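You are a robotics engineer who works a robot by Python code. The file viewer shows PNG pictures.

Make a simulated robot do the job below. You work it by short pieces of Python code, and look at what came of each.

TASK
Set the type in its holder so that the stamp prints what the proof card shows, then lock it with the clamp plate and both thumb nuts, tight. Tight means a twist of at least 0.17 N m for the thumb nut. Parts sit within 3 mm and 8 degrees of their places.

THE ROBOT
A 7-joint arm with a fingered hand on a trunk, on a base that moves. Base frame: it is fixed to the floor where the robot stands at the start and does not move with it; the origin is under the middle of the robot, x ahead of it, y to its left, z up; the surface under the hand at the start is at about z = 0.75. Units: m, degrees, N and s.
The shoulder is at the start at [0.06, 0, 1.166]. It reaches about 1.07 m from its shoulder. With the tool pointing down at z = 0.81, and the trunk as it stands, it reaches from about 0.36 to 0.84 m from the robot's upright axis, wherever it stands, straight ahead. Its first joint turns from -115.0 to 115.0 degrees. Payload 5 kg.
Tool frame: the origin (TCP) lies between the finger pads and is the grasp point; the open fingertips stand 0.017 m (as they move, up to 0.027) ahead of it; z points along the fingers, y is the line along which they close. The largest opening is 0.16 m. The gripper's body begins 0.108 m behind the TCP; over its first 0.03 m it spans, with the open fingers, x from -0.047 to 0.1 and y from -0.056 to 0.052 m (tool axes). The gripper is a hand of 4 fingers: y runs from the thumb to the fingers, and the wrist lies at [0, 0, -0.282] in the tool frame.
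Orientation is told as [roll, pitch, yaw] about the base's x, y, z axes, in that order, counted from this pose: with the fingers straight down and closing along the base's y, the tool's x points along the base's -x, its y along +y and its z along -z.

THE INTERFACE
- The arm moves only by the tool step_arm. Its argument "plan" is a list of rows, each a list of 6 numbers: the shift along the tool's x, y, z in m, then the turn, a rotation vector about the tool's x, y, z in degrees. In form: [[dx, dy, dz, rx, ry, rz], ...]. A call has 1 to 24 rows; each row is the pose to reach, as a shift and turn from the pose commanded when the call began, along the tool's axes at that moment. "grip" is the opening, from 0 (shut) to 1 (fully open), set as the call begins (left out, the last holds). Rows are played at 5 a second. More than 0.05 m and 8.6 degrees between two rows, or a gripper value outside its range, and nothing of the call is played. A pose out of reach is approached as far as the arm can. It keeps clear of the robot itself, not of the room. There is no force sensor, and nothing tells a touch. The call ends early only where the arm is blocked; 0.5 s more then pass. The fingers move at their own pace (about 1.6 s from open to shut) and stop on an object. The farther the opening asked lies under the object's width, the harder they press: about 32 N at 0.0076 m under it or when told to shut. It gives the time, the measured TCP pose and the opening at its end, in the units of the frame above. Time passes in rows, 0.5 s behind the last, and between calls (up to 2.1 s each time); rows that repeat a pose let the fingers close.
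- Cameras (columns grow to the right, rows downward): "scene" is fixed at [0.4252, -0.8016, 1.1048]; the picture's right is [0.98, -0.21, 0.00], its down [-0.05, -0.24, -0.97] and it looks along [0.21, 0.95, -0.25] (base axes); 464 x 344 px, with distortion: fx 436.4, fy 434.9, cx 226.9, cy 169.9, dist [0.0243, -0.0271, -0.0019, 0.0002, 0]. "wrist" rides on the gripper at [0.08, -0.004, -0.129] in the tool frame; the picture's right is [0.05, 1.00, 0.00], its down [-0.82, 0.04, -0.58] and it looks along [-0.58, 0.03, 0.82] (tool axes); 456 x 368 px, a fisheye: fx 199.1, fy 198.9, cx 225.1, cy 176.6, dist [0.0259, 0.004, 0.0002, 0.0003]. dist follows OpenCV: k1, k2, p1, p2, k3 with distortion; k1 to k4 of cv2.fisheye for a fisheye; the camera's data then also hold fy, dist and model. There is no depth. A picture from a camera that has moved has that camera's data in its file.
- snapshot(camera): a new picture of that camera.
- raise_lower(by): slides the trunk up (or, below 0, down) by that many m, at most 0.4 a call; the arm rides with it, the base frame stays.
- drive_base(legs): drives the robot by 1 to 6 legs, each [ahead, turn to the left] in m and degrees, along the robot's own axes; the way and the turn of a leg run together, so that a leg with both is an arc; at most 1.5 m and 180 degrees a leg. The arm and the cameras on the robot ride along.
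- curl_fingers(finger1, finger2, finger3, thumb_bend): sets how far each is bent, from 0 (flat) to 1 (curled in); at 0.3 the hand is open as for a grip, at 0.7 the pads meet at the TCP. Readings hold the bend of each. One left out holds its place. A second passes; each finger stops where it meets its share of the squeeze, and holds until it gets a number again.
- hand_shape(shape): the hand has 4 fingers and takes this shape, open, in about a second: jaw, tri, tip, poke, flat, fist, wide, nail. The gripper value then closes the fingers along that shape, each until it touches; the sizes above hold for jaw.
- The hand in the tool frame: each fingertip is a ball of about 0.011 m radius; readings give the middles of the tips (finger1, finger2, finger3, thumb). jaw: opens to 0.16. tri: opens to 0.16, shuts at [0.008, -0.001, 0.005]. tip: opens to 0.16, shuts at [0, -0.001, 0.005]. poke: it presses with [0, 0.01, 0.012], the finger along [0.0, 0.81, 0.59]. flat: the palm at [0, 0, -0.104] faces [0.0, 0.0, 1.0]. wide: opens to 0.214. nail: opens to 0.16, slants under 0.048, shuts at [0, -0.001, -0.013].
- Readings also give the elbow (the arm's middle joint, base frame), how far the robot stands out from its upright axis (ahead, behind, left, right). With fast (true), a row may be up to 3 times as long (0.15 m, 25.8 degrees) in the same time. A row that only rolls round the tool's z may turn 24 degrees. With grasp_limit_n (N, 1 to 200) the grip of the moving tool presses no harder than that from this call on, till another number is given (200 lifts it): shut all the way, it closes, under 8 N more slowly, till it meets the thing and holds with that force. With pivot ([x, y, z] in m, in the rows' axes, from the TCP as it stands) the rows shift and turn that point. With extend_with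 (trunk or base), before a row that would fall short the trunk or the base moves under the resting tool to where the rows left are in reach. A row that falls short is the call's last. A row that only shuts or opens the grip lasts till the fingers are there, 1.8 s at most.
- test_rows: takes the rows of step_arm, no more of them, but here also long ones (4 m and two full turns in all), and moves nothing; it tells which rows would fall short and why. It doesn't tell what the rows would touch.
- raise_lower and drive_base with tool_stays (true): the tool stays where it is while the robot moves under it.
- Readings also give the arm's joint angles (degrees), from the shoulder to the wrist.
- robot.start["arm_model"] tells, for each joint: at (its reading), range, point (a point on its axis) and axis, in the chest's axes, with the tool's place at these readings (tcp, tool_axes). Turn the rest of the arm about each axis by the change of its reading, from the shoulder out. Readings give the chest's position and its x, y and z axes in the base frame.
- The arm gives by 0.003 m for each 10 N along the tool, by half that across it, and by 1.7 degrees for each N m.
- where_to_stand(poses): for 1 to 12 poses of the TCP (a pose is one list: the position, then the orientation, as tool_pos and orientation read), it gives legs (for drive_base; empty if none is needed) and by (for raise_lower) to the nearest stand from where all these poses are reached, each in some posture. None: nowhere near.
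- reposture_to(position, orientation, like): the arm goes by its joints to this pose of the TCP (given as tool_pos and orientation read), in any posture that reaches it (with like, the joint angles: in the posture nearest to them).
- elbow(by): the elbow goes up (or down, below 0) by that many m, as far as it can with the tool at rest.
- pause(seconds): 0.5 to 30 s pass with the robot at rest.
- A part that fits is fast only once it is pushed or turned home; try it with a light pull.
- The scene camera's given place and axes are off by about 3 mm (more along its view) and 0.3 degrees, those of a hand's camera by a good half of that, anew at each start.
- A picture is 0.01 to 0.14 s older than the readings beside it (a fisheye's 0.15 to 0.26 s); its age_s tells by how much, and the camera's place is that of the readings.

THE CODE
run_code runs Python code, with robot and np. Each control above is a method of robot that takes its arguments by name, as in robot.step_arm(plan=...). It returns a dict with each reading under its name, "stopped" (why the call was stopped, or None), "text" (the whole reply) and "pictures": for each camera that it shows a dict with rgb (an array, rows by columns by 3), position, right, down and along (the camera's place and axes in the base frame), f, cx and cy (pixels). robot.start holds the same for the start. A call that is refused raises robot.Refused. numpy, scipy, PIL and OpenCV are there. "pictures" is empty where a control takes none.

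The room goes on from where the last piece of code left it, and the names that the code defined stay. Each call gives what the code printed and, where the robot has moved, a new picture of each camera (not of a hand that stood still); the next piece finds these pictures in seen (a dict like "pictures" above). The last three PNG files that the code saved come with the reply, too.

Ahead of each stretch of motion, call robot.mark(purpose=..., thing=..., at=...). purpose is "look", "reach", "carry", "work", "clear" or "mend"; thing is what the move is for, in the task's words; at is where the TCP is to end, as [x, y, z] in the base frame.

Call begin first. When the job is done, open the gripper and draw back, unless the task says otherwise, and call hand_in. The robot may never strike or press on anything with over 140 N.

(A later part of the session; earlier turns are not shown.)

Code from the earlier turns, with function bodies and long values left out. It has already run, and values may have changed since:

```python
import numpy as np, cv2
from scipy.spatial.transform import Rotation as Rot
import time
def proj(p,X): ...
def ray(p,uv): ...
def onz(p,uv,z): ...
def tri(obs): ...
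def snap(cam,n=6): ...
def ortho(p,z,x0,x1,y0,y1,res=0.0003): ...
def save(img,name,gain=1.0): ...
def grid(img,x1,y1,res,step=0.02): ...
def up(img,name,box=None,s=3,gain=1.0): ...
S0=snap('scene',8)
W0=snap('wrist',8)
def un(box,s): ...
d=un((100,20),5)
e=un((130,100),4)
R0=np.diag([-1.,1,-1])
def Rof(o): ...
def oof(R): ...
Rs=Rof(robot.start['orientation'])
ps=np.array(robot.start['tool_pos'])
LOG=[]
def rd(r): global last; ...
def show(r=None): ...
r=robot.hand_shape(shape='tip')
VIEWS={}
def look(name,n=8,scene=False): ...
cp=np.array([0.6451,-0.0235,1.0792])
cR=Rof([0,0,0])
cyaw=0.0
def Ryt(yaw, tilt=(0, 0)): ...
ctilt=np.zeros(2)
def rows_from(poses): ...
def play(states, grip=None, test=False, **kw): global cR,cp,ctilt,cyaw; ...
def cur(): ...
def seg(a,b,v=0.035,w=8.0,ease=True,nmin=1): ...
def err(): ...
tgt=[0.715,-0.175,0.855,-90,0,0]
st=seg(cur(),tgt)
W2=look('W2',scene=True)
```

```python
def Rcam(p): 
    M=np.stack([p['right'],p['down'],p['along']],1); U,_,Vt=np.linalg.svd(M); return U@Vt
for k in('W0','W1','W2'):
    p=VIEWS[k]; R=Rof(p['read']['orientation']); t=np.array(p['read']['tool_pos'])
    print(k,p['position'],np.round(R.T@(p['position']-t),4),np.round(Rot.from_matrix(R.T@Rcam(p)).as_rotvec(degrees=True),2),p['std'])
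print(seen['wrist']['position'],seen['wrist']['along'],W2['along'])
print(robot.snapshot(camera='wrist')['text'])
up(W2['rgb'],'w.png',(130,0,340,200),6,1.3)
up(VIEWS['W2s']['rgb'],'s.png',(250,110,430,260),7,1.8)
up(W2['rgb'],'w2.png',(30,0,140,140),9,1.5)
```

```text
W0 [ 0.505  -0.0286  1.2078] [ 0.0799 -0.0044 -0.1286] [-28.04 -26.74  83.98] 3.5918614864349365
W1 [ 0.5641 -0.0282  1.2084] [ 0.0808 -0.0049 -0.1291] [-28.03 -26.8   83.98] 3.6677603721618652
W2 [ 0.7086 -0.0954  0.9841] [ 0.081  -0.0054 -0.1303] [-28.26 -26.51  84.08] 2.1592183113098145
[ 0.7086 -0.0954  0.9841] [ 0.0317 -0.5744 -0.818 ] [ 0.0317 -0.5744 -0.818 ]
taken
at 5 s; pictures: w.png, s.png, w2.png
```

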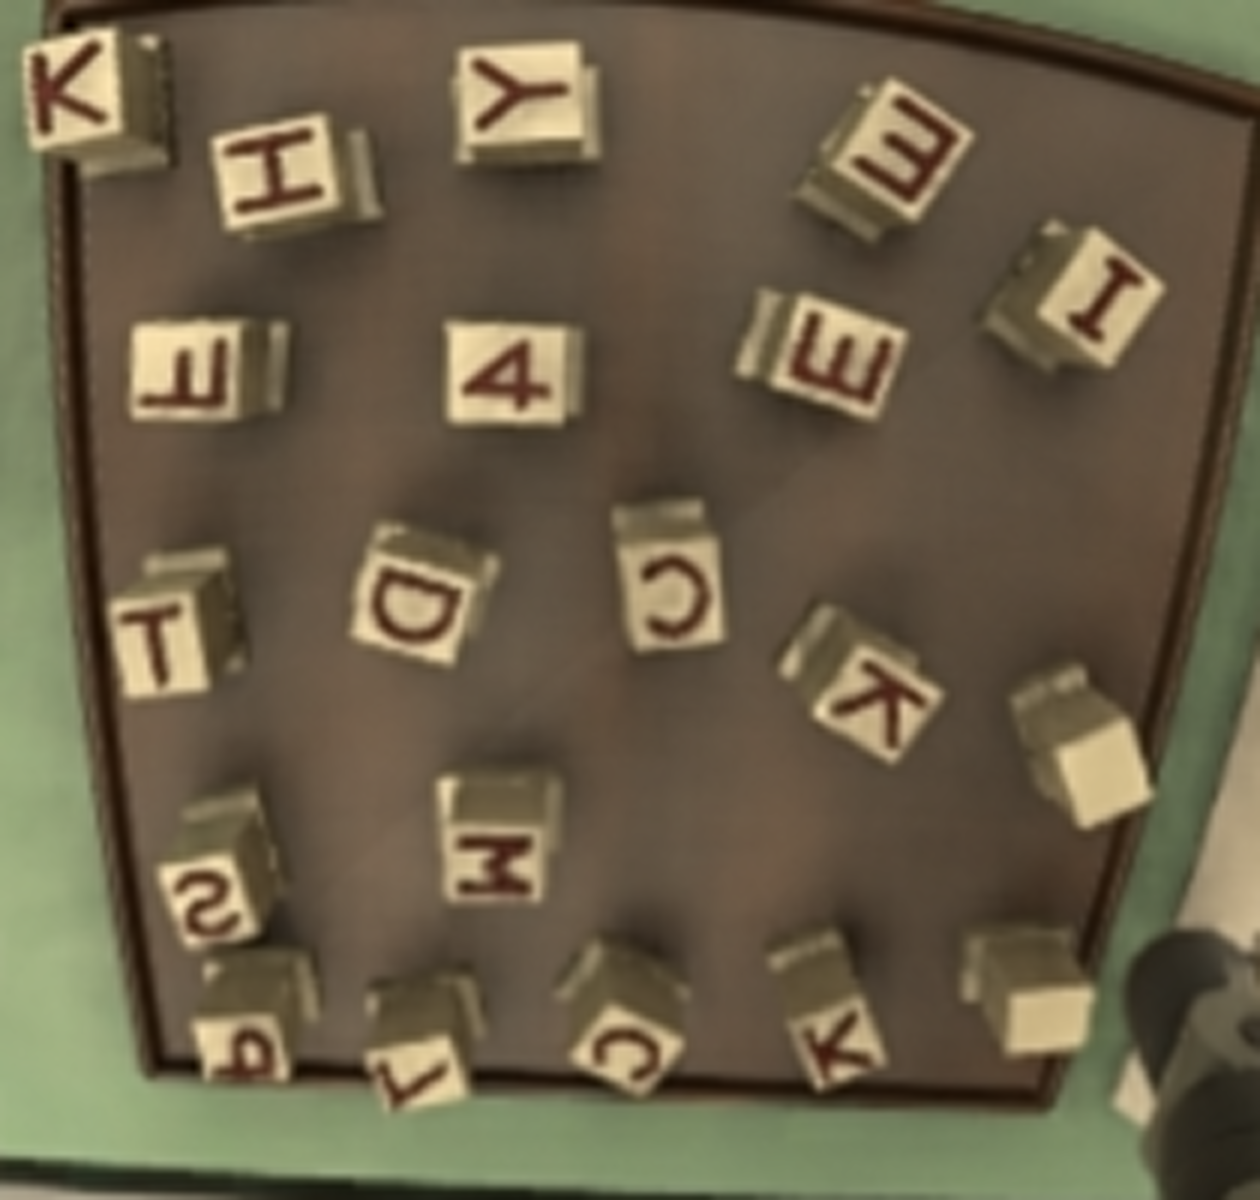

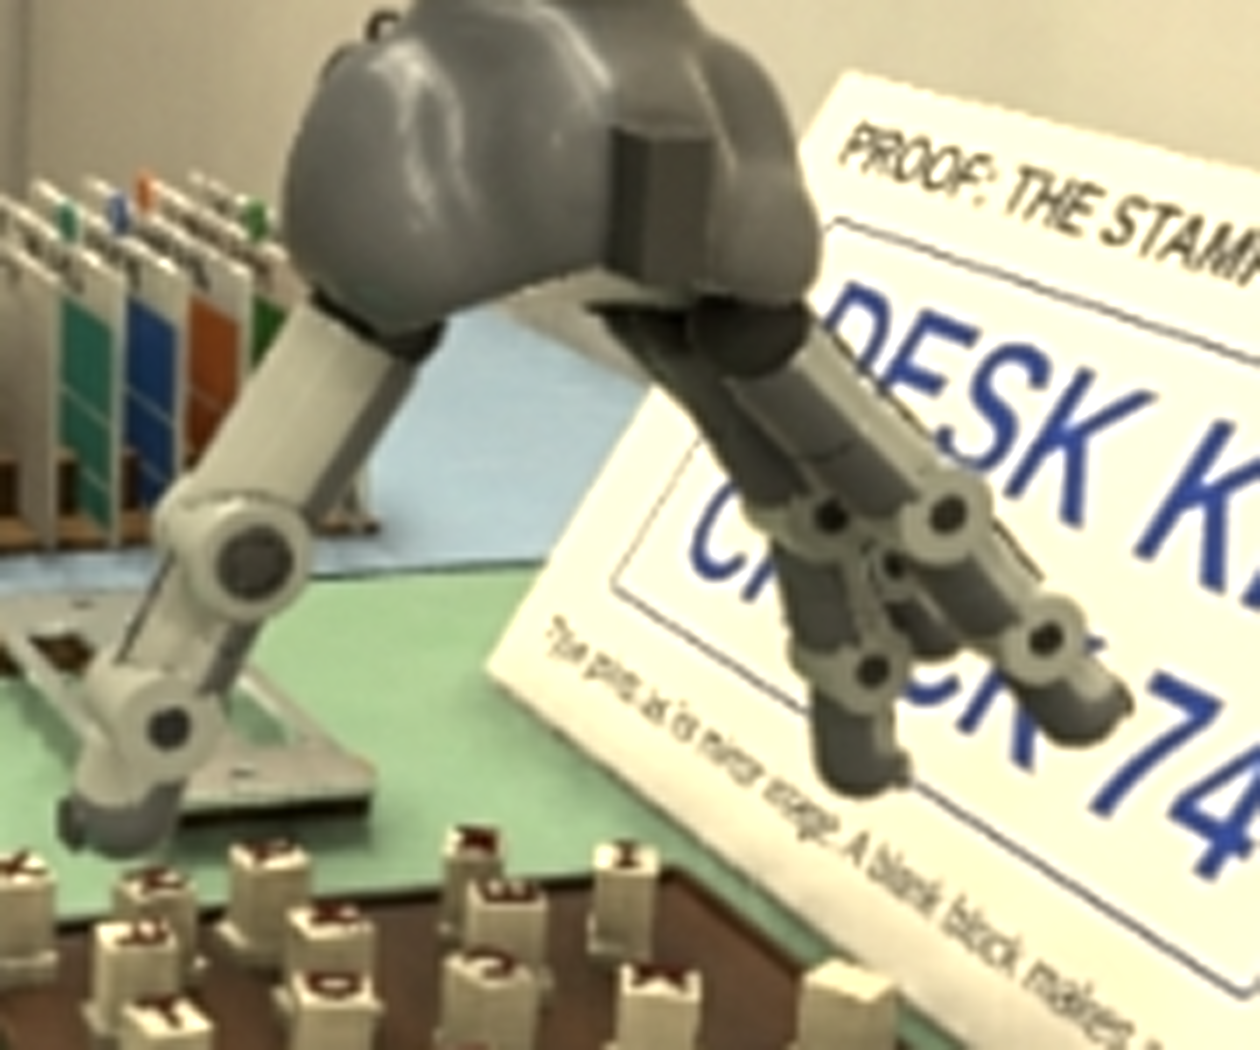

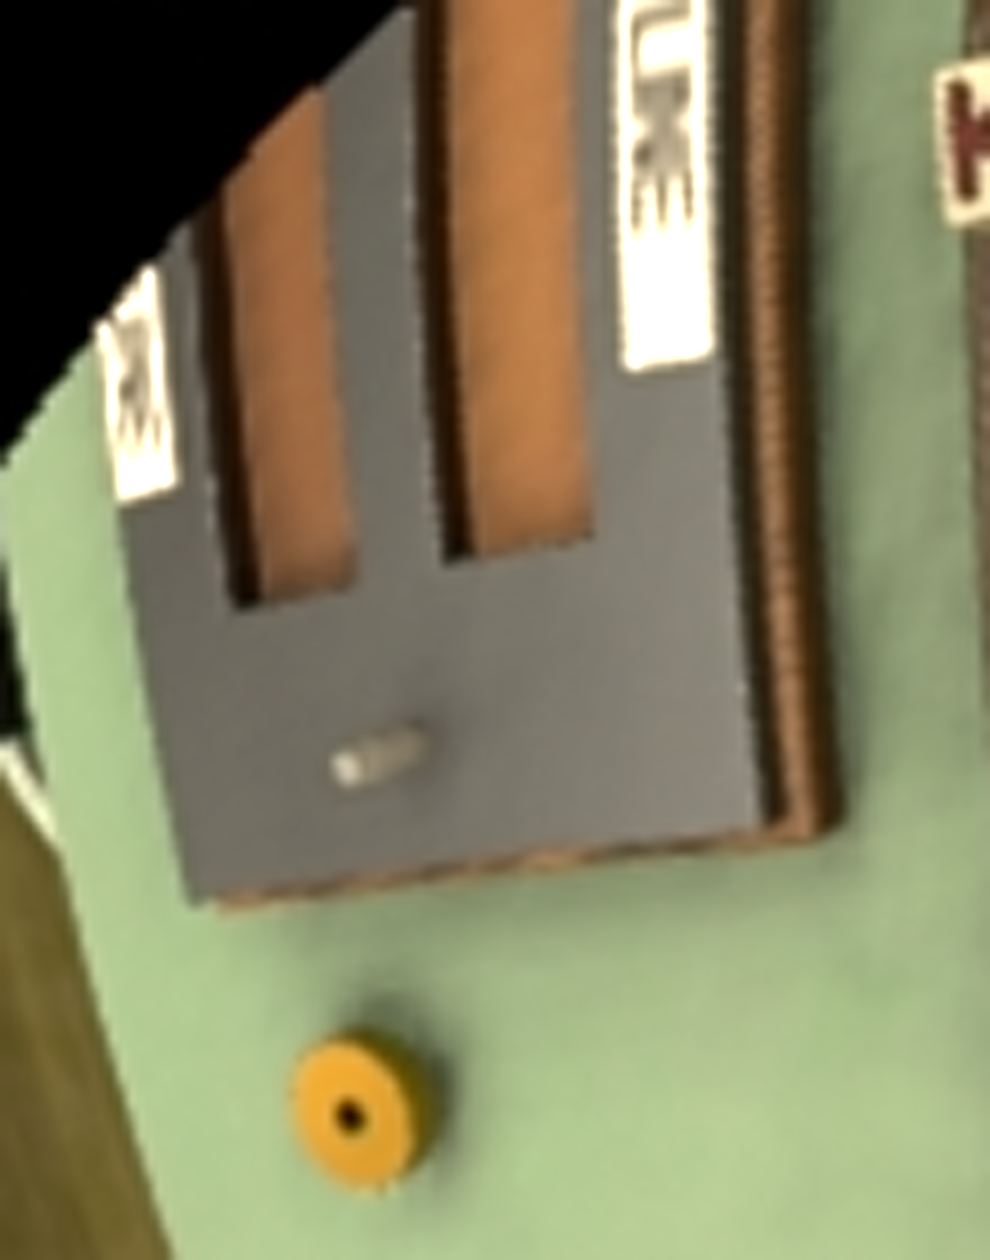

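```python
import shutil,importlib.util,os,scipy
print([ (m,bool(importlib.util.find_spec(m))) for m in ('numba','matplotlib','skimage')], os.cpu_count(), cv2.__version__, scipy.__version__)
np.set_printoptions(linewidth=200,suppress=True)
# edge profile across the 4 block
print(np.round(W2['rgb'][50:75,200:230,1]).astype(int))
print(np.round(W2['rgb'][68,200:230]).astype(int).T)
```

```text
[('numba', False), ('matplotlib', False), ('skimage', False)] 2 4.12.0 1.16.1
[[ 62  62  62  62  61  60  60  60  59  59  58  57  55  56  56  55  55  56  56  56  56  56  57  57  56  56  56  57  57  58]
 [ 62  62  62  62  61  59  59  58  57  57  55  54  54  54  54  55  54  54  54  54  55  55  55  57  56  55  55  56  57  57]
 [ 63  62  62  61  62  62  61  57  54  53  52  51  51  53  51  52  51  51  52  52  52  52  53  54  55  55  54  55  57  57]
 [ 62  62  61  63  85  94  92  83  75  72  72  73  74  75  67  64  64  63  60  58  57  57  58  59  57  54  55  54  56  57]
 [ 62  61  60  68 114 140 145 142 138 140 142 144 143 130 127 125 124 122 116 110 105 104 103 101  85  71  67  59  54  55]
 [ 61  61  60  62 104 156 171 170 165 163 161 158 155 148 147 152 150 148 149 152 151 151 152 146 112  93  86  66  53  53]
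 [ 60  60  58  60  95 157 172 169 165 162 159 156 153 150 148 150 128 114 135 154 154 153 155 150 109  95  89  65  51  51]
 [ 61  60  58  60  92 158 171 168 164 161 158 155 154 149 133 107  72  61 110 147 151 150 153 146 105  93  88  63  48  49]
 [ 61  61  60  62  94 160 171 167 163 159 159 158 152 128  84  54  39  48 106 144 149 149 152 144 102  91  85  61  47  48]
 [ 61  60  59  62  95 161 169 164 160 159 159 150 123  75  43  45  39  49 105 140 145 146 150 141  98  90  84  59  46  47]
 [ 62  61  60  62  95 158 166 162 161 159 142 106  65  39  52  75  48  49 103 136 140 142 145 137 100  93  84  60  47  48]
 [ 62  62  60  64  96 155 166 163 159 138  96  54  38  60  95 105  57  51 109 138 140 141 142 135 101  95  86  62  48  49]
 [ 62  61  61  66  98 154 169 161 134  86  49  38  61 100 116 103  55  52 108 136 137 138 140 131  98  94  83  60  48  49]
 [ 62  61  61  66 100 155 164 129  76  44  38  44  68  98  99  87  50  48  91 116 119 127 140 130  98  94  82  59  47  49]
 [ 62  62  62  67 100 151 146  77  40  40  41  39  42  48  48  44  39  40  49  60  66  95 135 131  99  96  81  57  46  48]
 [ 63  64  63  68 102 153 151  86  72  75  71  68  65  63  62  52  40  40  52  56  54  82 130 131 101  98  80  56  45  47]
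 [ 64  64  63  68 103 154 166 145 144 143 134 125 120 119 115  92  46  47  89 105 100 109 135 132 103  99  80  55  45  47]
 [ 64  65  63  67 105 156 168 160 158 156 152 148 150 154 151 122  61  70 124 145 144 144 145 133 103 100  79  55  45  46]
 [ 65  65  64  66 104 155 170 162 158 156 153 152 157 162 160 141 109 123 146 152 151 150 148 133  94  90  74  54  46  47]
 [ 65  64  63  65  96 140 156 152 149 146 144 145 149 154 157 154 150 154 153 148 146 146 145 127  71  61  57  50  47  48]
 [ 64  65  64  63  72  93 106 104 101  96  93  93  92  92  94  95 102 103 100  96  97 100 103  91  52  45  48  49  48  49]
 [ 66  66  66  63  60  60  62  60  58  55  53  50  49  47  46  47  54  53  53  52  53  56  59  57  46  47  48  50  50  50]
 [ 66  65  66  64  60  58  57  56  54  51  50  49  48  47  46  45  45  45  45  46  46  46  47  49  49  49  51  52  53  54]
 [ 66  64  64  62  60  59  59  57  56  53  52  52  51  50  49  48  48  47  48  48  48  49  49  50  50  51  52  53  54  55]
 [ 64  63  62  61  59  58  58  56  54  52  51  51  50  49  49  48  47  47  48  48  48  48  49  50  51  51  53  54  55  55]]
[[ 76  75  74  77 117 170 186 179 174 172 169 168 173 179 178 161 130 143 164 169 167 166 163 148 106 100  84  65  57  60]
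 [ 65  65  64  66 104 155 170 162 158 156 153 152 157 162 160 141 109 123 146 152 151 150 148 133  94  90  74  54  46  47]
 [ 52  52  50  49  79 123 134 125 121 120 118 117 122 127 126 110  81  94 115 119 117 116 115 104  69  69  56  40  34  36]]
at 5 s; pictures: none, as the robot has not moved
```

```python
from scipy.optimize import least_squares
SS=3
def camdirs(p):
    H,W=p['rgb'].shape[:2]
    u=((np.arange(W*SS)+.5)/SS-.5-p['cx'])/p['f']; v=((np.arange(H*SS)+.5)/SS-.5-p['cy'])/p['fy']
    u,v=np.meshgrid(u,v); k=p['dist']
    if p['model']=='fisheye':
        td=np.hypot(u,v)+1e-12; th=td.copy()
        for _ in range(15): th=td/(1+k[0]*th**2+k[1]*th**4+k[2]*th**6+k[3]*th**8)
        D=np.stack([np.sin(th)*u/td,np.sin(th)*v/td,np.cos(th)],-1)
    else:
        a,b=u.copy(),v.copy()
        for _ in range(15):
            r2=a*a+b*b; g=1+k[0]*r2+k[1]*r2**2+k[4]*r2**3
            a,b=(u-2*k[2]*a*b-k[3]*(r2+2*a*a))/g,(v-k[2]*(r2+2*b*b)-2*k[3]*a*b)/g
        D=np.stack([a,b,np.ones_like(a)],-1); D/=np.linalg.norm(D,axis=-1,keepdims=True)
    return D.astype(np.float32)
DIRS={'fisheye':camdirs(W0),'radial':camdirs(S0)}
def withpose(p,R,t):
    q=dict(p); q['right'],q['down'],q['along']=R[:,0],R[:,1],R[:,2]; q['position']=np.array(t,float); return q
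def boxfaces(R,t,lo,hi,tag):
    out=[]
    for ax in range(3):
        a,b=(ax+1)%3,(ax+2)%3
        for sg in(1,-1):
            V=np.zeros((4,3)); V[:,ax]=hi[ax] if sg>0 else lo[ax]
            V[:,a]=[lo[a],hi[a],hi[a],lo[a]]; V[:,b]=[lo[b],lo[b],hi[b],hi[b]]
            if sg<0: V=V[::-1]
            out.append((V@R.T+t,tag+'xyz'[ax]+'+-'[sg<0]))
    return out
class Canvas:
    def __init__(s,p,roi):
        s.p=p; s.roi=roi; s.R=Rcam(p); s.t=p['position']
        s.D=DIRS[p['model']][roi[1]*SS:roi[3]*SS,roi[0]*SS:roi[2]*SS]; s.sh=s.D.shape[:2]; s.Df=s.D.reshape(-1,3)
        s.k=p['f']*SS; s.L={'bg':np.ones(len(s.Df),np.float32)}
    def cov(s,V,cull=True):
        C=(V-s.t)@s.R; n=np.cross(C[1]-C[0],C[2]-C[1]); front=n@C[0]<0
        if cull and not front: return None
        N=np.cross(np.roll(C,-1,0),C)*(1 if front else -1); N/=np.linalg.norm(N,axis=1,keepdims=True)
        d=(N*s.k).astype(np.float32)@s.Df.T
        c=np.clip(d+.5,0,1)
        if len(V)==4: return np.clip(c[0]+c[2]-1,0,1)*np.clip(c[1]+c[3]-1,0,1)
        return c.min(0)
    def paint(s,items):
        items=[(c,l) for c,l in items if c is not None]
        if not items: return
        a=1-np.clip(sum(c for c,l in items),0,1)
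        for k in s.L: s.L[k]*=a
        for c,l in items: s.L[l]=s.L[l]+c if l in s.L else c.copy()
    def solid(s,faces): s.paint([(s.cov(V),l) for V,l in faces])
    def plane(s,R,t,sel=None):
        o=(s.t-t)@R; d=(s.Df if sel is None else s.Df[sel])@(s.R.T@R).astype(np.float32); lam=-o[2]/d[:,2]
        return o[0]+lam*d[:,0],o[1]+lam*d[:,1],lam
    def ball(s,c,r):
        C=(c-s.t)@s.R; L=np.linalg.norm(C); ang=np.linalg.norm(s.Df-(C/L).astype(np.float32),axis=1)
        return np.clip((2*np.sin(np.arcsin(r/L)/2)-ang)*s.k+.5,0,1)
    def maps(s,sig):
        out={}
        for l,c in s.L.items():
            m=cv2.GaussianBlur(c.reshape(s.sh).astype(np.float32),(0,0),sig*SS,borderType=cv2.BORDER_REPLICATE)
            out[l]=m[SS//2::SS,SS//2::SS]
        return out
def arc(cx,cy,rx,ry,a0,a1,n=9): 
    a=np.radians(np.linspace(a0,a1,n)); return list(zip(cx+rx*np.cos(a),cy+ry*np.sin(a)))
GL={'K':[[(-1,-1),(-1,1)],[(1,1),(-1,-.3)],[(-.3,.15),(1,-1)]],'H':[[(-1,-1),(-1,1)],[(1,-1),(1,1)],[(-1,0),(1,0)]],
'Y':[[(-1,1),(0,0),(1,1)],[(0,0),(0,-1)]],'F':[[(-1,-1),(-1,1),(1,1)],[(-1,0),(.6,0)]],'E':[[(1,-1),(-1,-1),(-1,1),(1,1)],[(-1,0),(.6,0)]],
'4':[[(.5,-1),(.5,1),(-1,-.4),(1,-.4)]],'T':[[(-1,1),(1,1)],[(0,1),(0,-1)]],'D':[[(-1,-1),(-1,1)]+arc(-.1,0,1.1,1,90,-90)+[(-1,-1)]],
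'S':[arc(0,.5,1,.5,30,270)+arc(0,-.5,1,.5,90,-150)],'P':[[(-1,-1),(-1,1)]+arc(.2,.45,.8,.55,90,-90)+[(-1,-.1)]],'M':[[(-1,-1),(-1,1),(0,-.2),(1,1),(1,-1)]],
'7':[[(-1,1),(1,1),(-.3,-1)]],'C':[arc(0.1,0,1.1,1,45,315,13)],'I':[[(0,-1),(0,1)],[(-.5,1),(.5,1)],[(-.5,-1),(.5,-1)]],'_':[]}
DIM=dict(l=0.0195,w=0.016,h=0.030,fl=0.024,fh=0.005,gh=0.0062,gw=0.0043,gs=0.0009)
def drawblock(cv,R,t,ch,dm=None,tag='',g=None):
    # block frame: origin top centre, x = letter up, z up
    dm=dm or DIM; l,w,h,fl,fh=dm['l']/2,dm['w']/2,dm['h'],dm['fl']/2,dm['fh']
    o=(cv.t-t)@R
    parts=[(-1,boxfaces(R,t,(-fl,-w,-h),(-l,w,fh-h),tag+'f0')),(0,boxfaces(R,t,(-l,-w,-h),(l,w,0),tag+'b')),(1,boxfaces(R,t,(l,-w,-h),(fl,w,fh-h),tag+'f1'))]
    order=[0,1,2] if o[0]>l else [2,1,0] if o[0]<-l else [0,2,1]
    for i in order:
        cv.solid([(V,(tag+'b'+n[-2:]) if n[-2]=='y' else n) for V,n in parts[i][1]])
    if GL[ch] and tag+'bz+' in cv.L:
        top=cv.L[tag+'bz+']; sel=np.nonzero(top>0)[0]
        x,y,lam=cv.plane(R,t,sel); dmin=np.full(len(sel),1.,np.float32)
        g=np.zeros(4) if g is None else g
        for pl in GL[ch]:
            Q=np.array([(b*(dm['gh']+g[2])+g[0],a*(dm['gw']+g[3])+g[1]) for a,b in pl])   # mirrored: reading-right is +y
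            for A,B in zip(Q[:-1],Q[1:]):
                e=B-A
                if e@e<1e-14: continue
                s_=np.clip(((x-A[0])*e[0]+(y-A[1])*e[1])/(e@e),0,1); dmin=np.minimum(dmin,np.hypot(x-A[0]-s_*e[0],y-A[1]-s_*e[1]))
        ink=np.zeros_like(top); ink[sel]=np.clip((dm['gs']-dmin)/lam*cv.k+.5,0,1)*top[sel]
        cv.L[tag+'bz+']=top-ink; cv.L[tag+'ink']=ink
YC=np.array([[.299,.587,.114],[.5,-.419,-.081],[-.169,-.331,.5]])
def shade(M,img,wt,grad=('bg','bz+'),quad=('bg',),ret=False,chroma=False):
    H,W=wt.shape; u,v=np.meshgrid(np.linspace(-1,1,W),np.linspace(-1,1,H)); cols=[];reg=[]
    for l,m in M.items():
        sm=(m*wt).sum()
        if sm<1e-3: continue
        cols.append(m); reg.append(1e-3)
        uu=u-(m*wt*u).sum()/sm; vv=v-(m*wt*v).sum()/sm
        if grad=='all' or l in grad: cols+=[m*uu,m*vv]; reg+=[.05,.05]
        if l in quad: cols+=[m*uu*uu,m*vv*vv,m*uu*vv]; reg+=[.05]*3
    A=np.stack([c.ravel() for c in cols],1).astype(np.float64); w=wt.ravel()
    Y=img.reshape(-1,3)@(YC if chroma else YC[:1]).T; mu=(Y*w[:,None]).sum(0)/w.sum(); Y=Y-mu
    Aw=A*w[:,None]; c=np.linalg.solve(Aw.T@Aw+np.diag(reg),Aw.T@(Y*w[:,None]))
    res=(A@c-Y)*w[:,None]
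    if ret: return (A@c+mu)[:,0].reshape(H,W),res[:,0].reshape(H,W)
    return res.ravel()
def Rz(a): return Rot.from_euler('z',a,degrees=True).as_matrix()
def roi_of(p,X,m=5):
    uv=proj(p,X); H,W=p['rgb'].shape[:2]
    return (max(0,int(uv[:,0].min()-m)),max(0,int(uv[:,1].min()-m)),min(W,int(uv[:,0].max()+m+1)),min(H,int(uv[:,1].max()+m+1)))
def bpts(R,t): return np.array([[a*(.012 if z else .01),b*.008,z] for a in(-1,1) for b in(-1,1) for z in(0,-DIM['h'])])@R.T+t
def hullmask(p,X,roi,d):
    m=np.zeros((roi[3]-roi[1],roi[2]-roi[0]),np.uint8); uv=proj(p,X)-roi[:2]
    cv2.fillConvexPoly(m,cv2.convexHull(np.round(uv*16).astype(np.int32)),1,shift=4)
    return cv2.dilate(m,cv2.getStructuringElement(cv2.MORPH_ELLIPSE,(2*d+1,2*d+1))) if d>0 else m
def gn(f,x,step,it=8,c=8.,prior=None,tol=0.03):
    x=np.array(x,float); step=np.array(step,float); x0=x.copy()
    cost=lambda r,x:(c*c*np.log1p((r/c)**2)).sum()+(0 if prior is None else (((x-x0)*prior)**2).sum())
    r=f(x)
    for i in range(it):
        J=np.stack([f(x+np.eye(len(x))[j]*step[j])-r for j in range(len(x))],1); w=1/(1+(r/c)**2)
        Hh=J.T@(J*w[:,None])+1e-6*np.eye(len(x)); g=J.T@(r*w)
        if prior is not None: Hh+=np.diag((prior*step)**2); g+=(prior*step)*((x-x0)*prior)
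        d=-np.linalg.solve(Hh,g); best=None
        for a in(1,2,.4):
            xn=x+a*d*step; rn=f(xn)
            if best is None or cost(rn,xn)<best[0]: best=(cost(rn,xn),xn,rn)
        if best[0]>=cost(r,x): break
        mv=np.abs((best[1]-x)/step).max(); x,r=best[1],best[2]
        if mv<tol: break
    return x,r,np.sqrt(np.diag(np.linalg.inv(Hh)))*step*np.sqrt((r*r*w).sum()/max(1,(r!=0).sum()))
o=lambda X,Y:(0.85-Y*0.0002,-0.03-X*0.0002)
B0={'K1':('K',118,1110,-87),'H':('H',205,940,10),'Y':('Y',145,753,185),'F':('F',365,1015,-2),'4':('4',372,757,180),'T':('T',607,1055,93),'D':('D',570,828,165),'S':('S',862,1030,15),'P':('P',1033,1015,2),'M':('M',812,752,0),
'7':('7',1057,830,193),'C2':('C',1018,613,-30),'K3':('K',997,393,-58),'_2':('_',955,172,8),'_1':('_',675,182,120),'K2':('K',635,420,150),'C1':('C',550,608,100),'E2':('E',337,492,-12),'E1':('E',158,458,60),'I':('I',250,278,58)}
BL={k:dict(ch=v[0],xy=np.array(o(v[1],v[2])),yaw=float(v[3]),g=np.zeros(4)) for k,v in B0.items()}
ZT=0.783; SIG={'fisheye':0.65,'radial':0.65}
def fitblock(p,k,fitg=False,dbg=None,others=(),dm=None):
    b=BL[k]; R=Rz(b['yaw']); t=np.r_[b['xy'],ZT]; X=bpts(R,t); roi=roi_of(p,X,6)
    img=p['rgb'][roi[1]:roi[3],roi[0]:roi[2]]; wt=hullmask(p,X,roi,3).astype(float)
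    for k2 in others:
        if k2!=k and np.linalg.norm(BL[k2]['xy']-b['xy'])<0.08: wt*=1-hullmask(p,bpts(Rz(BL[k2]['yaw']),np.r_[BL[k2]['xy'],ZT]),roi,2)
    def M(x):
        cv=Canvas(p,roi); drawblock(cv,Rz(x[2]),np.r_[x[:2],ZT],b['ch'],g=x[3:7] if fitg else b['g'],dm=dm); return cv.maps(SIG[p['model']])
    x0=np.r_[b['xy'],b['yaw'],b['g']] if fitg else np.r_[b['xy'],b['yaw']]
    x,r,sd=gn(lambda x:shade(M(x),img,wt),x0,[1e-4,1e-4,.5,1e-4,1e-4,1e-4,1e-4][:len(x0)])
    if dbg is not None:
        m,res=shade(M(x),img,wt,ret=True); dbg.append(np.hstack([cv2.resize(a.astype(np.float32),(150,150),interpolation=cv2.INTER_CUBIC) for a in(img@YC[0],m,128+res*4)]))
    return x,np.sqrt((r**2).sum()/wt.sum()),sd
def sheet(dbg,name,nc=3):
    dbg=dbg+[dbg[0]*0]*(-len(dbg)%nc); save(np.vstack([np.hstack(dbg[i:i+nc]) for i in range(0,len(dbg),nc)]),name,1.2)
t0=time.time(); dbg=[]
for k in BL:
    x,rms,sd=fitblock(W2,k,fitg=BL[k]['ch']!='_',dbg=dbg,others=BL)
    BL[k]['xy']=x[:2]; BL[k]['yaw']=x[2]
    if len(x)>3: BL[k]['g']=x[3:]
    print(k,np.round(x[:2],4),round(x[2],1),np.round(x[3:]*1e3,2),round(rms,1))
sheet(dbg,'d.png'); print(time.time()-t0)
```

```text
K1 [ 0.6277 -0.0533] -85.7 [-0.21 -0.5   0.16  0.39] 15.7
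H [ 0.6613 -0.0706] 9.5 [-0.06  0.09  0.02  0.5 ] 9.0
Y [ 0.6993 -0.0581] 185.6 [ 0.14 -0.12  0.16  0.66] 8.8
F [ 0.6468 -0.1033] -3.5 [-0.88  0.07  0.1   0.51] 9.9
4 [ 0.6992 -0.1041] 180.4 [ 0.33  0.11 -0.09  0.49] 6.8
T [ 0.6387 -0.1509] 95.6 [-0.9   0.3   0.44  0.64] 10.3
D [ 0.6842 -0.1442] 165.1 [-0.11  0.21 -0.09  0.45] 7.9
S [ 0.6442 -0.2004] 14.1 [-0.55 -3.8   0.34  0.63] 20.2
P [ 0.6468 -0.2368] 4.3 [-0.4  -0.78 -0.26  0.68] 15.4
M [ 0.6993 -0.1922] 1.1 [ 0.1  -0.33 -0.09  0.53] 8.8
7 [ 0.6834 -0.2417] 195.5 [-0.48  0.7   0.13  0.47] 12.7
C2 [ 0.7276 -0.2334] -28.6 [-0.25 -1.17 -0.09  0.57] 16.7
K3 [ 0.7709 -0.2292] -59.7 [ 1.28 -0.08  0.75  0.26] 10.8
_2 [ 0.8163 -0.2206] 8.5 [] 7.0
_1 [ 0.8132 -0.165 ] 122.1 [] 8.4
K2 [ 0.7662 -0.1564] 153.3 [-0.53 -0.13  0.34  0.2 ] 11.3
C1 [ 0.7281 -0.1394] 100.0 [-0.76 -0.11 -0.11  0.5 ] 7.6
E2 [ 0.752  -0.0972] -12.6 [-0.23  0.19 -0.06  0.48] 9.1
E1 [ 0.7587 -0.061 ] 63.7 [-0.24  0.15 -0.04  0.57] 7.9
I [ 0.7947 -0.0796] 63.9 [ 0.15 -0.43 -0.02  1.12] 7.8
17.417566299438477
at 5 s; pictures: d.png
```

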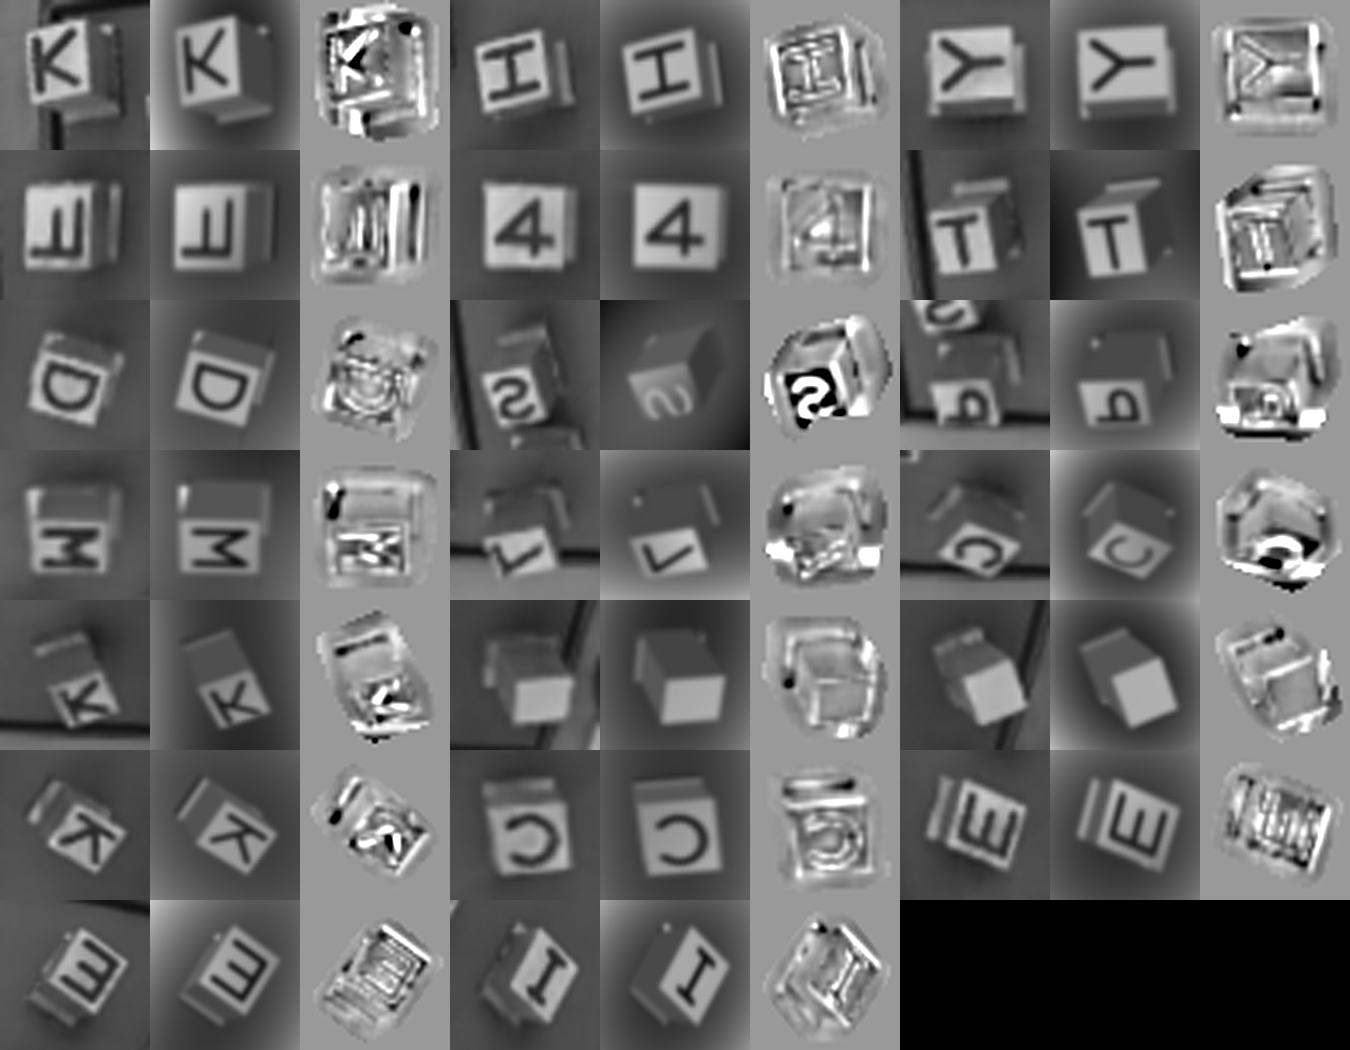

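```python
DIM.update(gz=0.001,gw=0.0048,gs=0.001,l=0.019)
GL['K']=[[(-1,-1),(-1,1)],[(1,1),(-1,-.15)],[(-.5,.1),(1,-1)]]
def drawblock(cv,R,t,ch,dm=None,tag='',g=None):
    dm=dm or DIM; l,w,h,fl,fh=dm['l']/2,dm['w']/2,dm['h'],dm['fl']/2,dm['fh']; fw=dm.get('fw',dm['w'])/2
    o=(cv.t-t)@R
    parts=[boxfaces(R,t,(-fl,-fw,-h),(-l,fw,fh-h),tag+'f0'),boxfaces(R,t,(-l,-w,-h),(l,w,0),tag+'b'),boxfaces(R,t,(l,-fw,-h),(fl,fw,fh-h),tag+'f1')]
    order=[0,1,2] if o[0]>l else [2,1,0] if o[0]<-l else [0,2,1]
    for i in order: cv.solid([(V,(tag+'b'+n[-2:]) if n[-2]=='y' else n) for V,n in parts[i]])
    if GL[ch] and tag+'bz+' in cv.L:
        top=cv.L[tag+'bz+']; sel=np.nonzero(cv2.dilate((top>0).reshape(cv.sh).astype(np.uint8),np.ones((5,5))).ravel())[0]
        g=np.zeros(4) if g is None else g; ink=np.zeros_like(top)
        Q=[np.array([(b*(dm['gh']+g[2])+g[0],a*(dm['gw']+g[3])+g[1]) for a,b in pl],np.float32) for pl in GL[ch]]
        A=np.vstack([q[:-1] for q in Q]); E=np.vstack([q[1:]-q[:-1] for q in Q]); ee=(E*E).sum(1)+1e-16
        for zz in(0,dm['gz']):
            x,y,lam=cv.plane(R,t+R[:,2]*zz,sel); dx=x.astype(np.float32)[:,None]-A[:,0]; dy=y.astype(np.float32)[:,None]-A[:,1]
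            s_=np.clip((dx*E[:,0]+dy*E[:,1])/ee,0,1); dmin=np.sqrt(((dx-s_*E[:,0])**2+(dy-s_*E[:,1])**2).min(1))
            ink[sel]=np.maximum(ink[sel],np.clip((dm['gs']-dmin)/lam*cv.k+.5,0,1))
        cv.paint([(ink,tag+'ink')])
for k in BL: BL[k]['g']=np.zeros(4)
BL['S']['xy']=np.array(o(862,1030)) if callable(o) else BL['S']['xy']
def fitdims(pk,keys,steps):
    pre=[]
    for p,k in pk:
        b=BL[k]; X=bpts(Rz(b['yaw']),np.r_[b['xy'],ZT]); roi=roi_of(p,X,6)
        pre.append((p,b,roi,p['rgb'][roi[1]:roi[3],roi[0]:roi[2]],hullmask(p,X,roi,3).astype(float)))
    def f(x):
        dm=dict(DIM); dm.update(zip(keys,x)); out=[]
        for p,b,roi,img,wt in pre:
            cv=Canvas(p,roi); drawblock(cv,Rz(b['yaw']),np.r_[b['xy'],ZT],b['ch'],dm=dm,g=b['g']); out.append(shade(cv.maps(dm.get('sig',SIG[p['model']])),img,wt,grad='all'))
        return np.concatenate(out)
    x,r,sd=gn(f,[DIM.get(k,SIG['fisheye'] if k=='sig' else DIM['w']) for k in keys],steps,it=5); return dict(zip(keys,x)),r
clean=['H','Y','F','4','D','C1','E2','E1','I','K2']
for it in range(3):
    dm,r=fitdims([(W2,k) for k in clean],['l','w','h','fl','fh','gh','gw','gs','gz','sig'],[1e-4]*9+[.03])
    SIG['fisheye']=dm.pop('sig'); DIM.update(dm); print({k:round(v*1e3,2) for k,v in DIM.items()},SIG,np.sqrt((r**2).sum()/(r!=0).sum()))
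    dbg=[]
    for k in (clean if it<2 else BL):
        x,rms,sd=fitblock(W2,k,dbg=dbg,others=BL); BL[k]['xy']=x[:2]; BL[k]['yaw']=x[2]
        if it==2: print(k,np.round(x[:2],4),round(x[2],1),round(rms,1))
sheet(dbg,'d.png')
```

```text
{'l': np.float64(18.24), 'w': np.float64(15.98), 'h': np.float64(29.23), 'fl': np.float64(24.0), 'fh': np.float64(6.81), 'gh': np.float64(6.11), 'gw': np.float64(4.71), 'gs': np.float64(1.11), 'gz': np.float64(1.32)} {'fisheye': np.float64(0.6242928665581646), 'radial': 0.65} 7.5162771123854855
{'l': np.float64(18.27), 'w': np.float64(15.96), 'h': np.float64(28.86), 'fl': np.float64(24.27), 'fh': np.float64(6.5), 'gh': np.float64(6.07), 'gw': np.float64(4.72), 'gs': np.float64(1.08), 'gz': np.float64(1.58)} {'fisheye': np.float64(0.6071704879037085), 'radial': 0.65} 5.502819870483073
{'l': np.float64(18.29), 'w': np.float64(15.97), 'h': np.float64(28.13), 'fl': np.float64(24.28), 'fh': np.float64(5.84), 'gh': np.float64(6.07), 'gw': np.float64(4.72), 'gs': np.float64(1.07), 'gz': np.float64(1.76)} {'fisheye': np.float64(0.606015017667076), 'radial': 0.65} 5.492556022270371
K1 [ 0.6276 -0.0534] -85.5 11.2
H [ 0.6614 -0.0706] 9.6 5.4
Y [ 0.6991 -0.0581] 185.5 5.8
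F [ 0.6463 -0.1032] -3.6 5.5
4 [ 0.699  -0.1042] 180.4 4.6
T [ 0.6388 -0.1509] 95.9 8.3
D [ 0.6843 -0.1442] 164.5 5.9
S [ 0.6441 -0.2005] 15.0 20.6
P [ 0.6467 -0.2371] 5.7 13.7
M [ 0.6994 -0.1922] 0.8 4.9
7 [ 0.6841 -0.2417] 195.3 11.6
C2 [ 0.727  -0.2332] -28.2 16.8
K3 [ 0.7707 -0.2292] -61.7 8.0
_2 [ 0.8162 -0.2206] 9.2 6.4
_1 [ 0.8132 -0.165 ] 121.7 6.5
K2 [ 0.7662 -0.1563] 154.5 8.7
C1 [ 0.7282 -0.1398] 100.0 5.3
E2 [ 0.7516 -0.0971] -12.6 6.5
E1 [ 0.7584 -0.0613] 63.8 5.0
I [ 0.7947 -0.0797] 63.9 4.6
at 5 s; pictures: d.png
```

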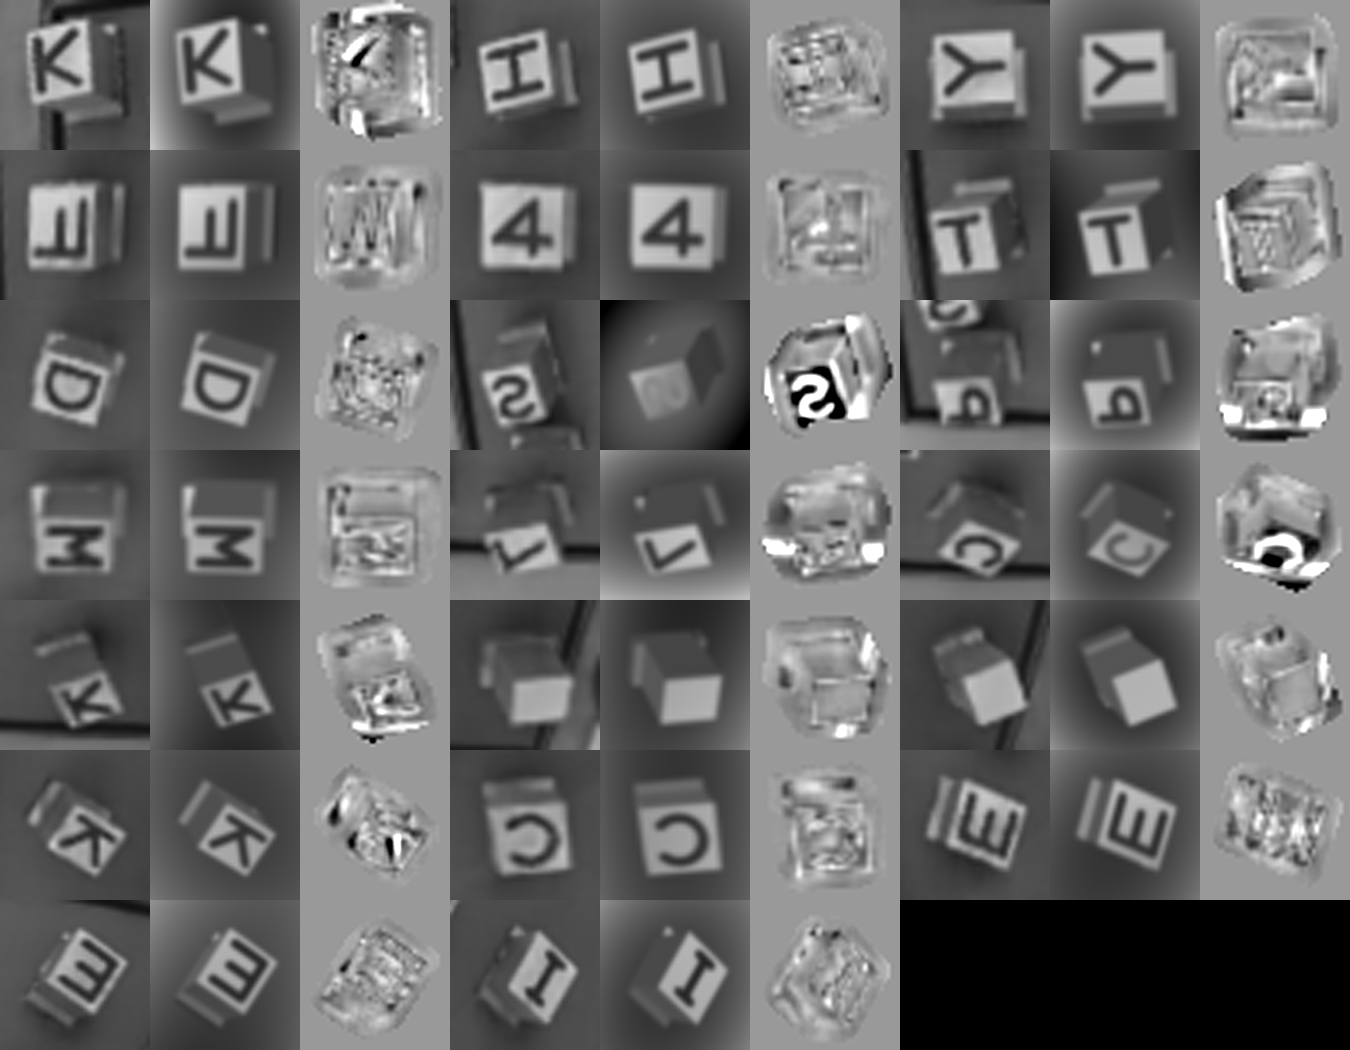

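```python
BL['C2']['yaw']=152.; BL['S']['yaw']=105.
# refine K strokes
def fitglyph(ch,pk,mk,x0):
    pre=[]
    for p,k in pk:
        b=BL[k]; X=bpts(Rz(b['yaw']),np.r_[b['xy'],ZT]); roi=roi_of(p,X,6)
        pre.append((p,b,roi,p['rgb'][roi[1]:roi[3],roi[0]:roi[2]],hullmask(p,X[::2],roi,0).astype(float)))
    def f(x):
        GL[ch]=mk(x); out=[]
        for p,b,roi,img,wt in pre:
            cv=Canvas(p,roi); drawblock(cv,Rz(b['yaw']),np.r_[b['xy'],ZT],ch); out.append(shade(cv.maps(SIG[p['model']]),img,wt))
        return np.concatenate(out)
    x,r,sd=gn(f,x0,[.03]*len(x0),c=15); GL[ch]=mk(x); print(ch,np.round(x,2),np.sqrt((r**2).sum()/(r!=0).sum()))
fitglyph('K',[(W2,k) for k in('K1','K2','K3')],lambda x:[[(-1,-1),(-1,1)],[(x[0],1),(-1,x[1])],[(x[2],x[3]),(x[4],-1)]],[1,-.2,-.4,.1,1])
for k in('S','C2','K1','K2','K3'):
    x,rms,sd=fitblock(W2,k,others=BL); BL[k]['xy']=x[:2]; BL[k]['yaw']=x[2]; print(k,x,rms)
fitglyph('S',[(W2,'S')],lambda x:[arc(0,(1+x[0])/2,x[1],(1-x[0])/2,x[3],270)+arc(0,(x[0]-1)/2,x[2],(1+x[0])/2,90,x[4])],[0,1,1,30,-150])
HD=dict(L=0.214,W=0.106,sl=0.132,sw=0.025,pitch=0.040,d=0.006,bL=0.218,bW=0.110,bh=0.012,ll=0.093,lw=0.014,lx=0.046,sy=0.089,sh=0.018,sr=0.0028)
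def rect(R,t,x0,x1,y0,y1,z): return np.array([[x0,y0,z],[x1,y0,z],[x1,y1,z],[x0,y1,z]])@R.T+t
def cyl(R,t,r,z0,z1,tag,n=12,r1=None):
    r1=r if r1 is None else r1
    a=np.arange(n+1)*2*np.pi/n; c=np.stack([np.cos(a),np.sin(a),0*a],1)/np.cos(np.pi/n)**.67; out=[]
    for i in range(n): out.append((np.array([c[i]*r+[0,0,z0],c[i+1]*r+[0,0,z0],c[i+1]*r1+[0,0,z1],c[i]*r1+[0,0,z1]])@R.T+t,tag+'s%d'%(i*4//n)))
    out.append(((c[:n]*r1+[0,0,z1])@R.T+t,tag+'top')); return out
def drawholder(cv,R,t,h=None,studs=False):
    h=h or HD
    cv.solid(boxfaces(R,t,(-h['bW']/2,-h['bL']/2,-h['d']-h['bh']),(h['bW']/2,h['bL']/2,-h['d']),'wb'))
    cv.solid(boxfaces(R,t,(-h['W']/2,-h['L']/2,-h['d']),(h['W']/2,h['L']/2,0),'fr'))
    for i,sg in enumerate((1,-1)):
        x0,x1=sg*h['pitch']/2-h['sw']/2,sg*h['pitch']/2+h['sw']/2
        m=cv.cov(rect(R,t,x0,x1,-h['sl']/2,h['sl']/2,0)); it=[]
        for V,l in boxfaces(R,t,(x0,-h['sl']/2,-h['d']),(x1,h['sl']/2,0),'sl'):
            if l=='slz+': continue
            c=cv.cov(V[::-1])
            if c is not None: it.append((c,l+(str(i) if l=='slz-' else '')))
        fl=[c for c,l in it if l.startswith('slz')][0]; wl=[(c,l) for c,l in it if not l.startswith('slz')]; sw=sum(c for c,l in wl)+1e-6 if wl else 1
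        mf=np.minimum(m,fl); cv.paint([(mf,'slz-%d'%i)]+[((m-mf)*c/sw,l) for c,l in wl])
        cv.paint([(cv.cov(rect(R,t,sg*h['lx']-h['lw']/2,sg*h['lx']+h['lw']/2,-h['ll']/2,h['ll']/2,0.0002)),'lab')])
    if studs:
        for sg in(1,-1): cv.solid(cyl(R,t+R@[0,sg*h['sy'],0],h['sr'],0,h['sh'],'st%d'%sg,8))
def hpts(R,t): return np.vstack([np.array([[a*.055,y,z] for a in(-1,1) for y in np.linspace(-.109,.109,9) for z in(0,-.018)])])@R.T+t
def valid(p,roi):
    u,v=np.meshgrid(np.arange(roi[0],roi[2]),np.arange(roi[1],roi[3]))
    if p['model']!='fisheye': return np.ones(u.shape)
    return (np.hypot(u-p['cx'],v-p['cy'])<228).astype(float)
def holderwt(p,R,t,roi):
    wt=hullmask(p,hpts(R,t),roi,3)*valid(p,roi)
    for sg in(1,-1):
        wt*=1-hullmask(p,rect(R,t,sg*.046-.0045,sg*.046+.0045,-.042,.042,0),roi,0)
        wt*=1-hullmask(p,np.vstack([rect(R,t,-.003,.003,sg*.089-.003,sg*.089+.003,z) for z in(0,.019)]),roi,2)
    return wt
HP=dict(t=np.array([0.535,-0.031,0.768]),yaw=0.5)
def fitholder(p,t,yaw,dbg=None):
    roi=roi_of(p,hpts(Rz(yaw),t),6); img=p['rgb'][roi[1]:roi[3],roi[0]:roi[2]]; wt=holderwt(p,Rz(yaw),t,roi)
    def M(x,s):
        cv=Canvas(p,roi); drawholder(cv,Rz(x[2]),np.r_[x[:2],t[2]]); return cv.maps(s)
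    x=np.r_[t[:2],yaw]
    x,r,sd=gn(lambda x:shade(M(x,SIG[p['model']]),img,wt,grad='all',chroma=True),x,[3e-4,3e-4,.2],it=12)
    if dbg is not None:
        m,res=shade(M(x,SIG[p['model']]),img,wt,ret=True,grad='all'); dbg.append(np.hstack([cv2.resize(a.astype(np.float32),(440,300),interpolation=cv2.INTER_CUBIC) for a in(img@YC[0],m,128+res*4)]))
    return x,np.sqrt((r**2).sum()/(r!=0).sum())
dbg=[]
HF={}
for n,t in(('W0',[0.533,-0.031,0.768]),('W1',[0.533,-0.031,0.768]),('W2',[0.535,-0.028,0.768]),('W1s',[0.538,-0.031,0.768])):
    HF[n]=fitholder(VIEWS[n],np.array(t),0.5,dbg); print(n,HF[n])
sheet(dbg,'d.png',1)
```

```text
K [ 1.  -0.2 -0.4  0.1  1. ] 12.639405514239542
S [  0.64346704  -0.20217899 102.9957959 ] 6.977152029268609
C2 [  0.72730264  -0.23313538 152.73461652] 9.990179185944564
K1 [  0.62763137  -0.05338446 -85.47374627] 12.261955087803553
K2 [  0.76620219  -0.15629203 154.44154463] 9.484090922312713
K3 [  0.77071424  -0.22918739 -61.72962149] 8.554810290839765
S [   0.      0.99    1.     27.45 -155.04] 6.880697495818003
W0 (array([ 0.53363042, -0.03089918, -0.63659723]), np.float64(3.5261714089052))
W1 (array([ 0.53271937, -0.03095689, -0.825271  ]), np.float64(3.591040537023356))
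W2 (array([ 0.53626052, -0.0262564 , -1.47546473]), np.float64(13.206654775304383))
W1s (array([ 0.53987192, -0.03076413, -0.79760592]), np.float64(4.720600411561375))
at 5 s; pictures: d.png
```

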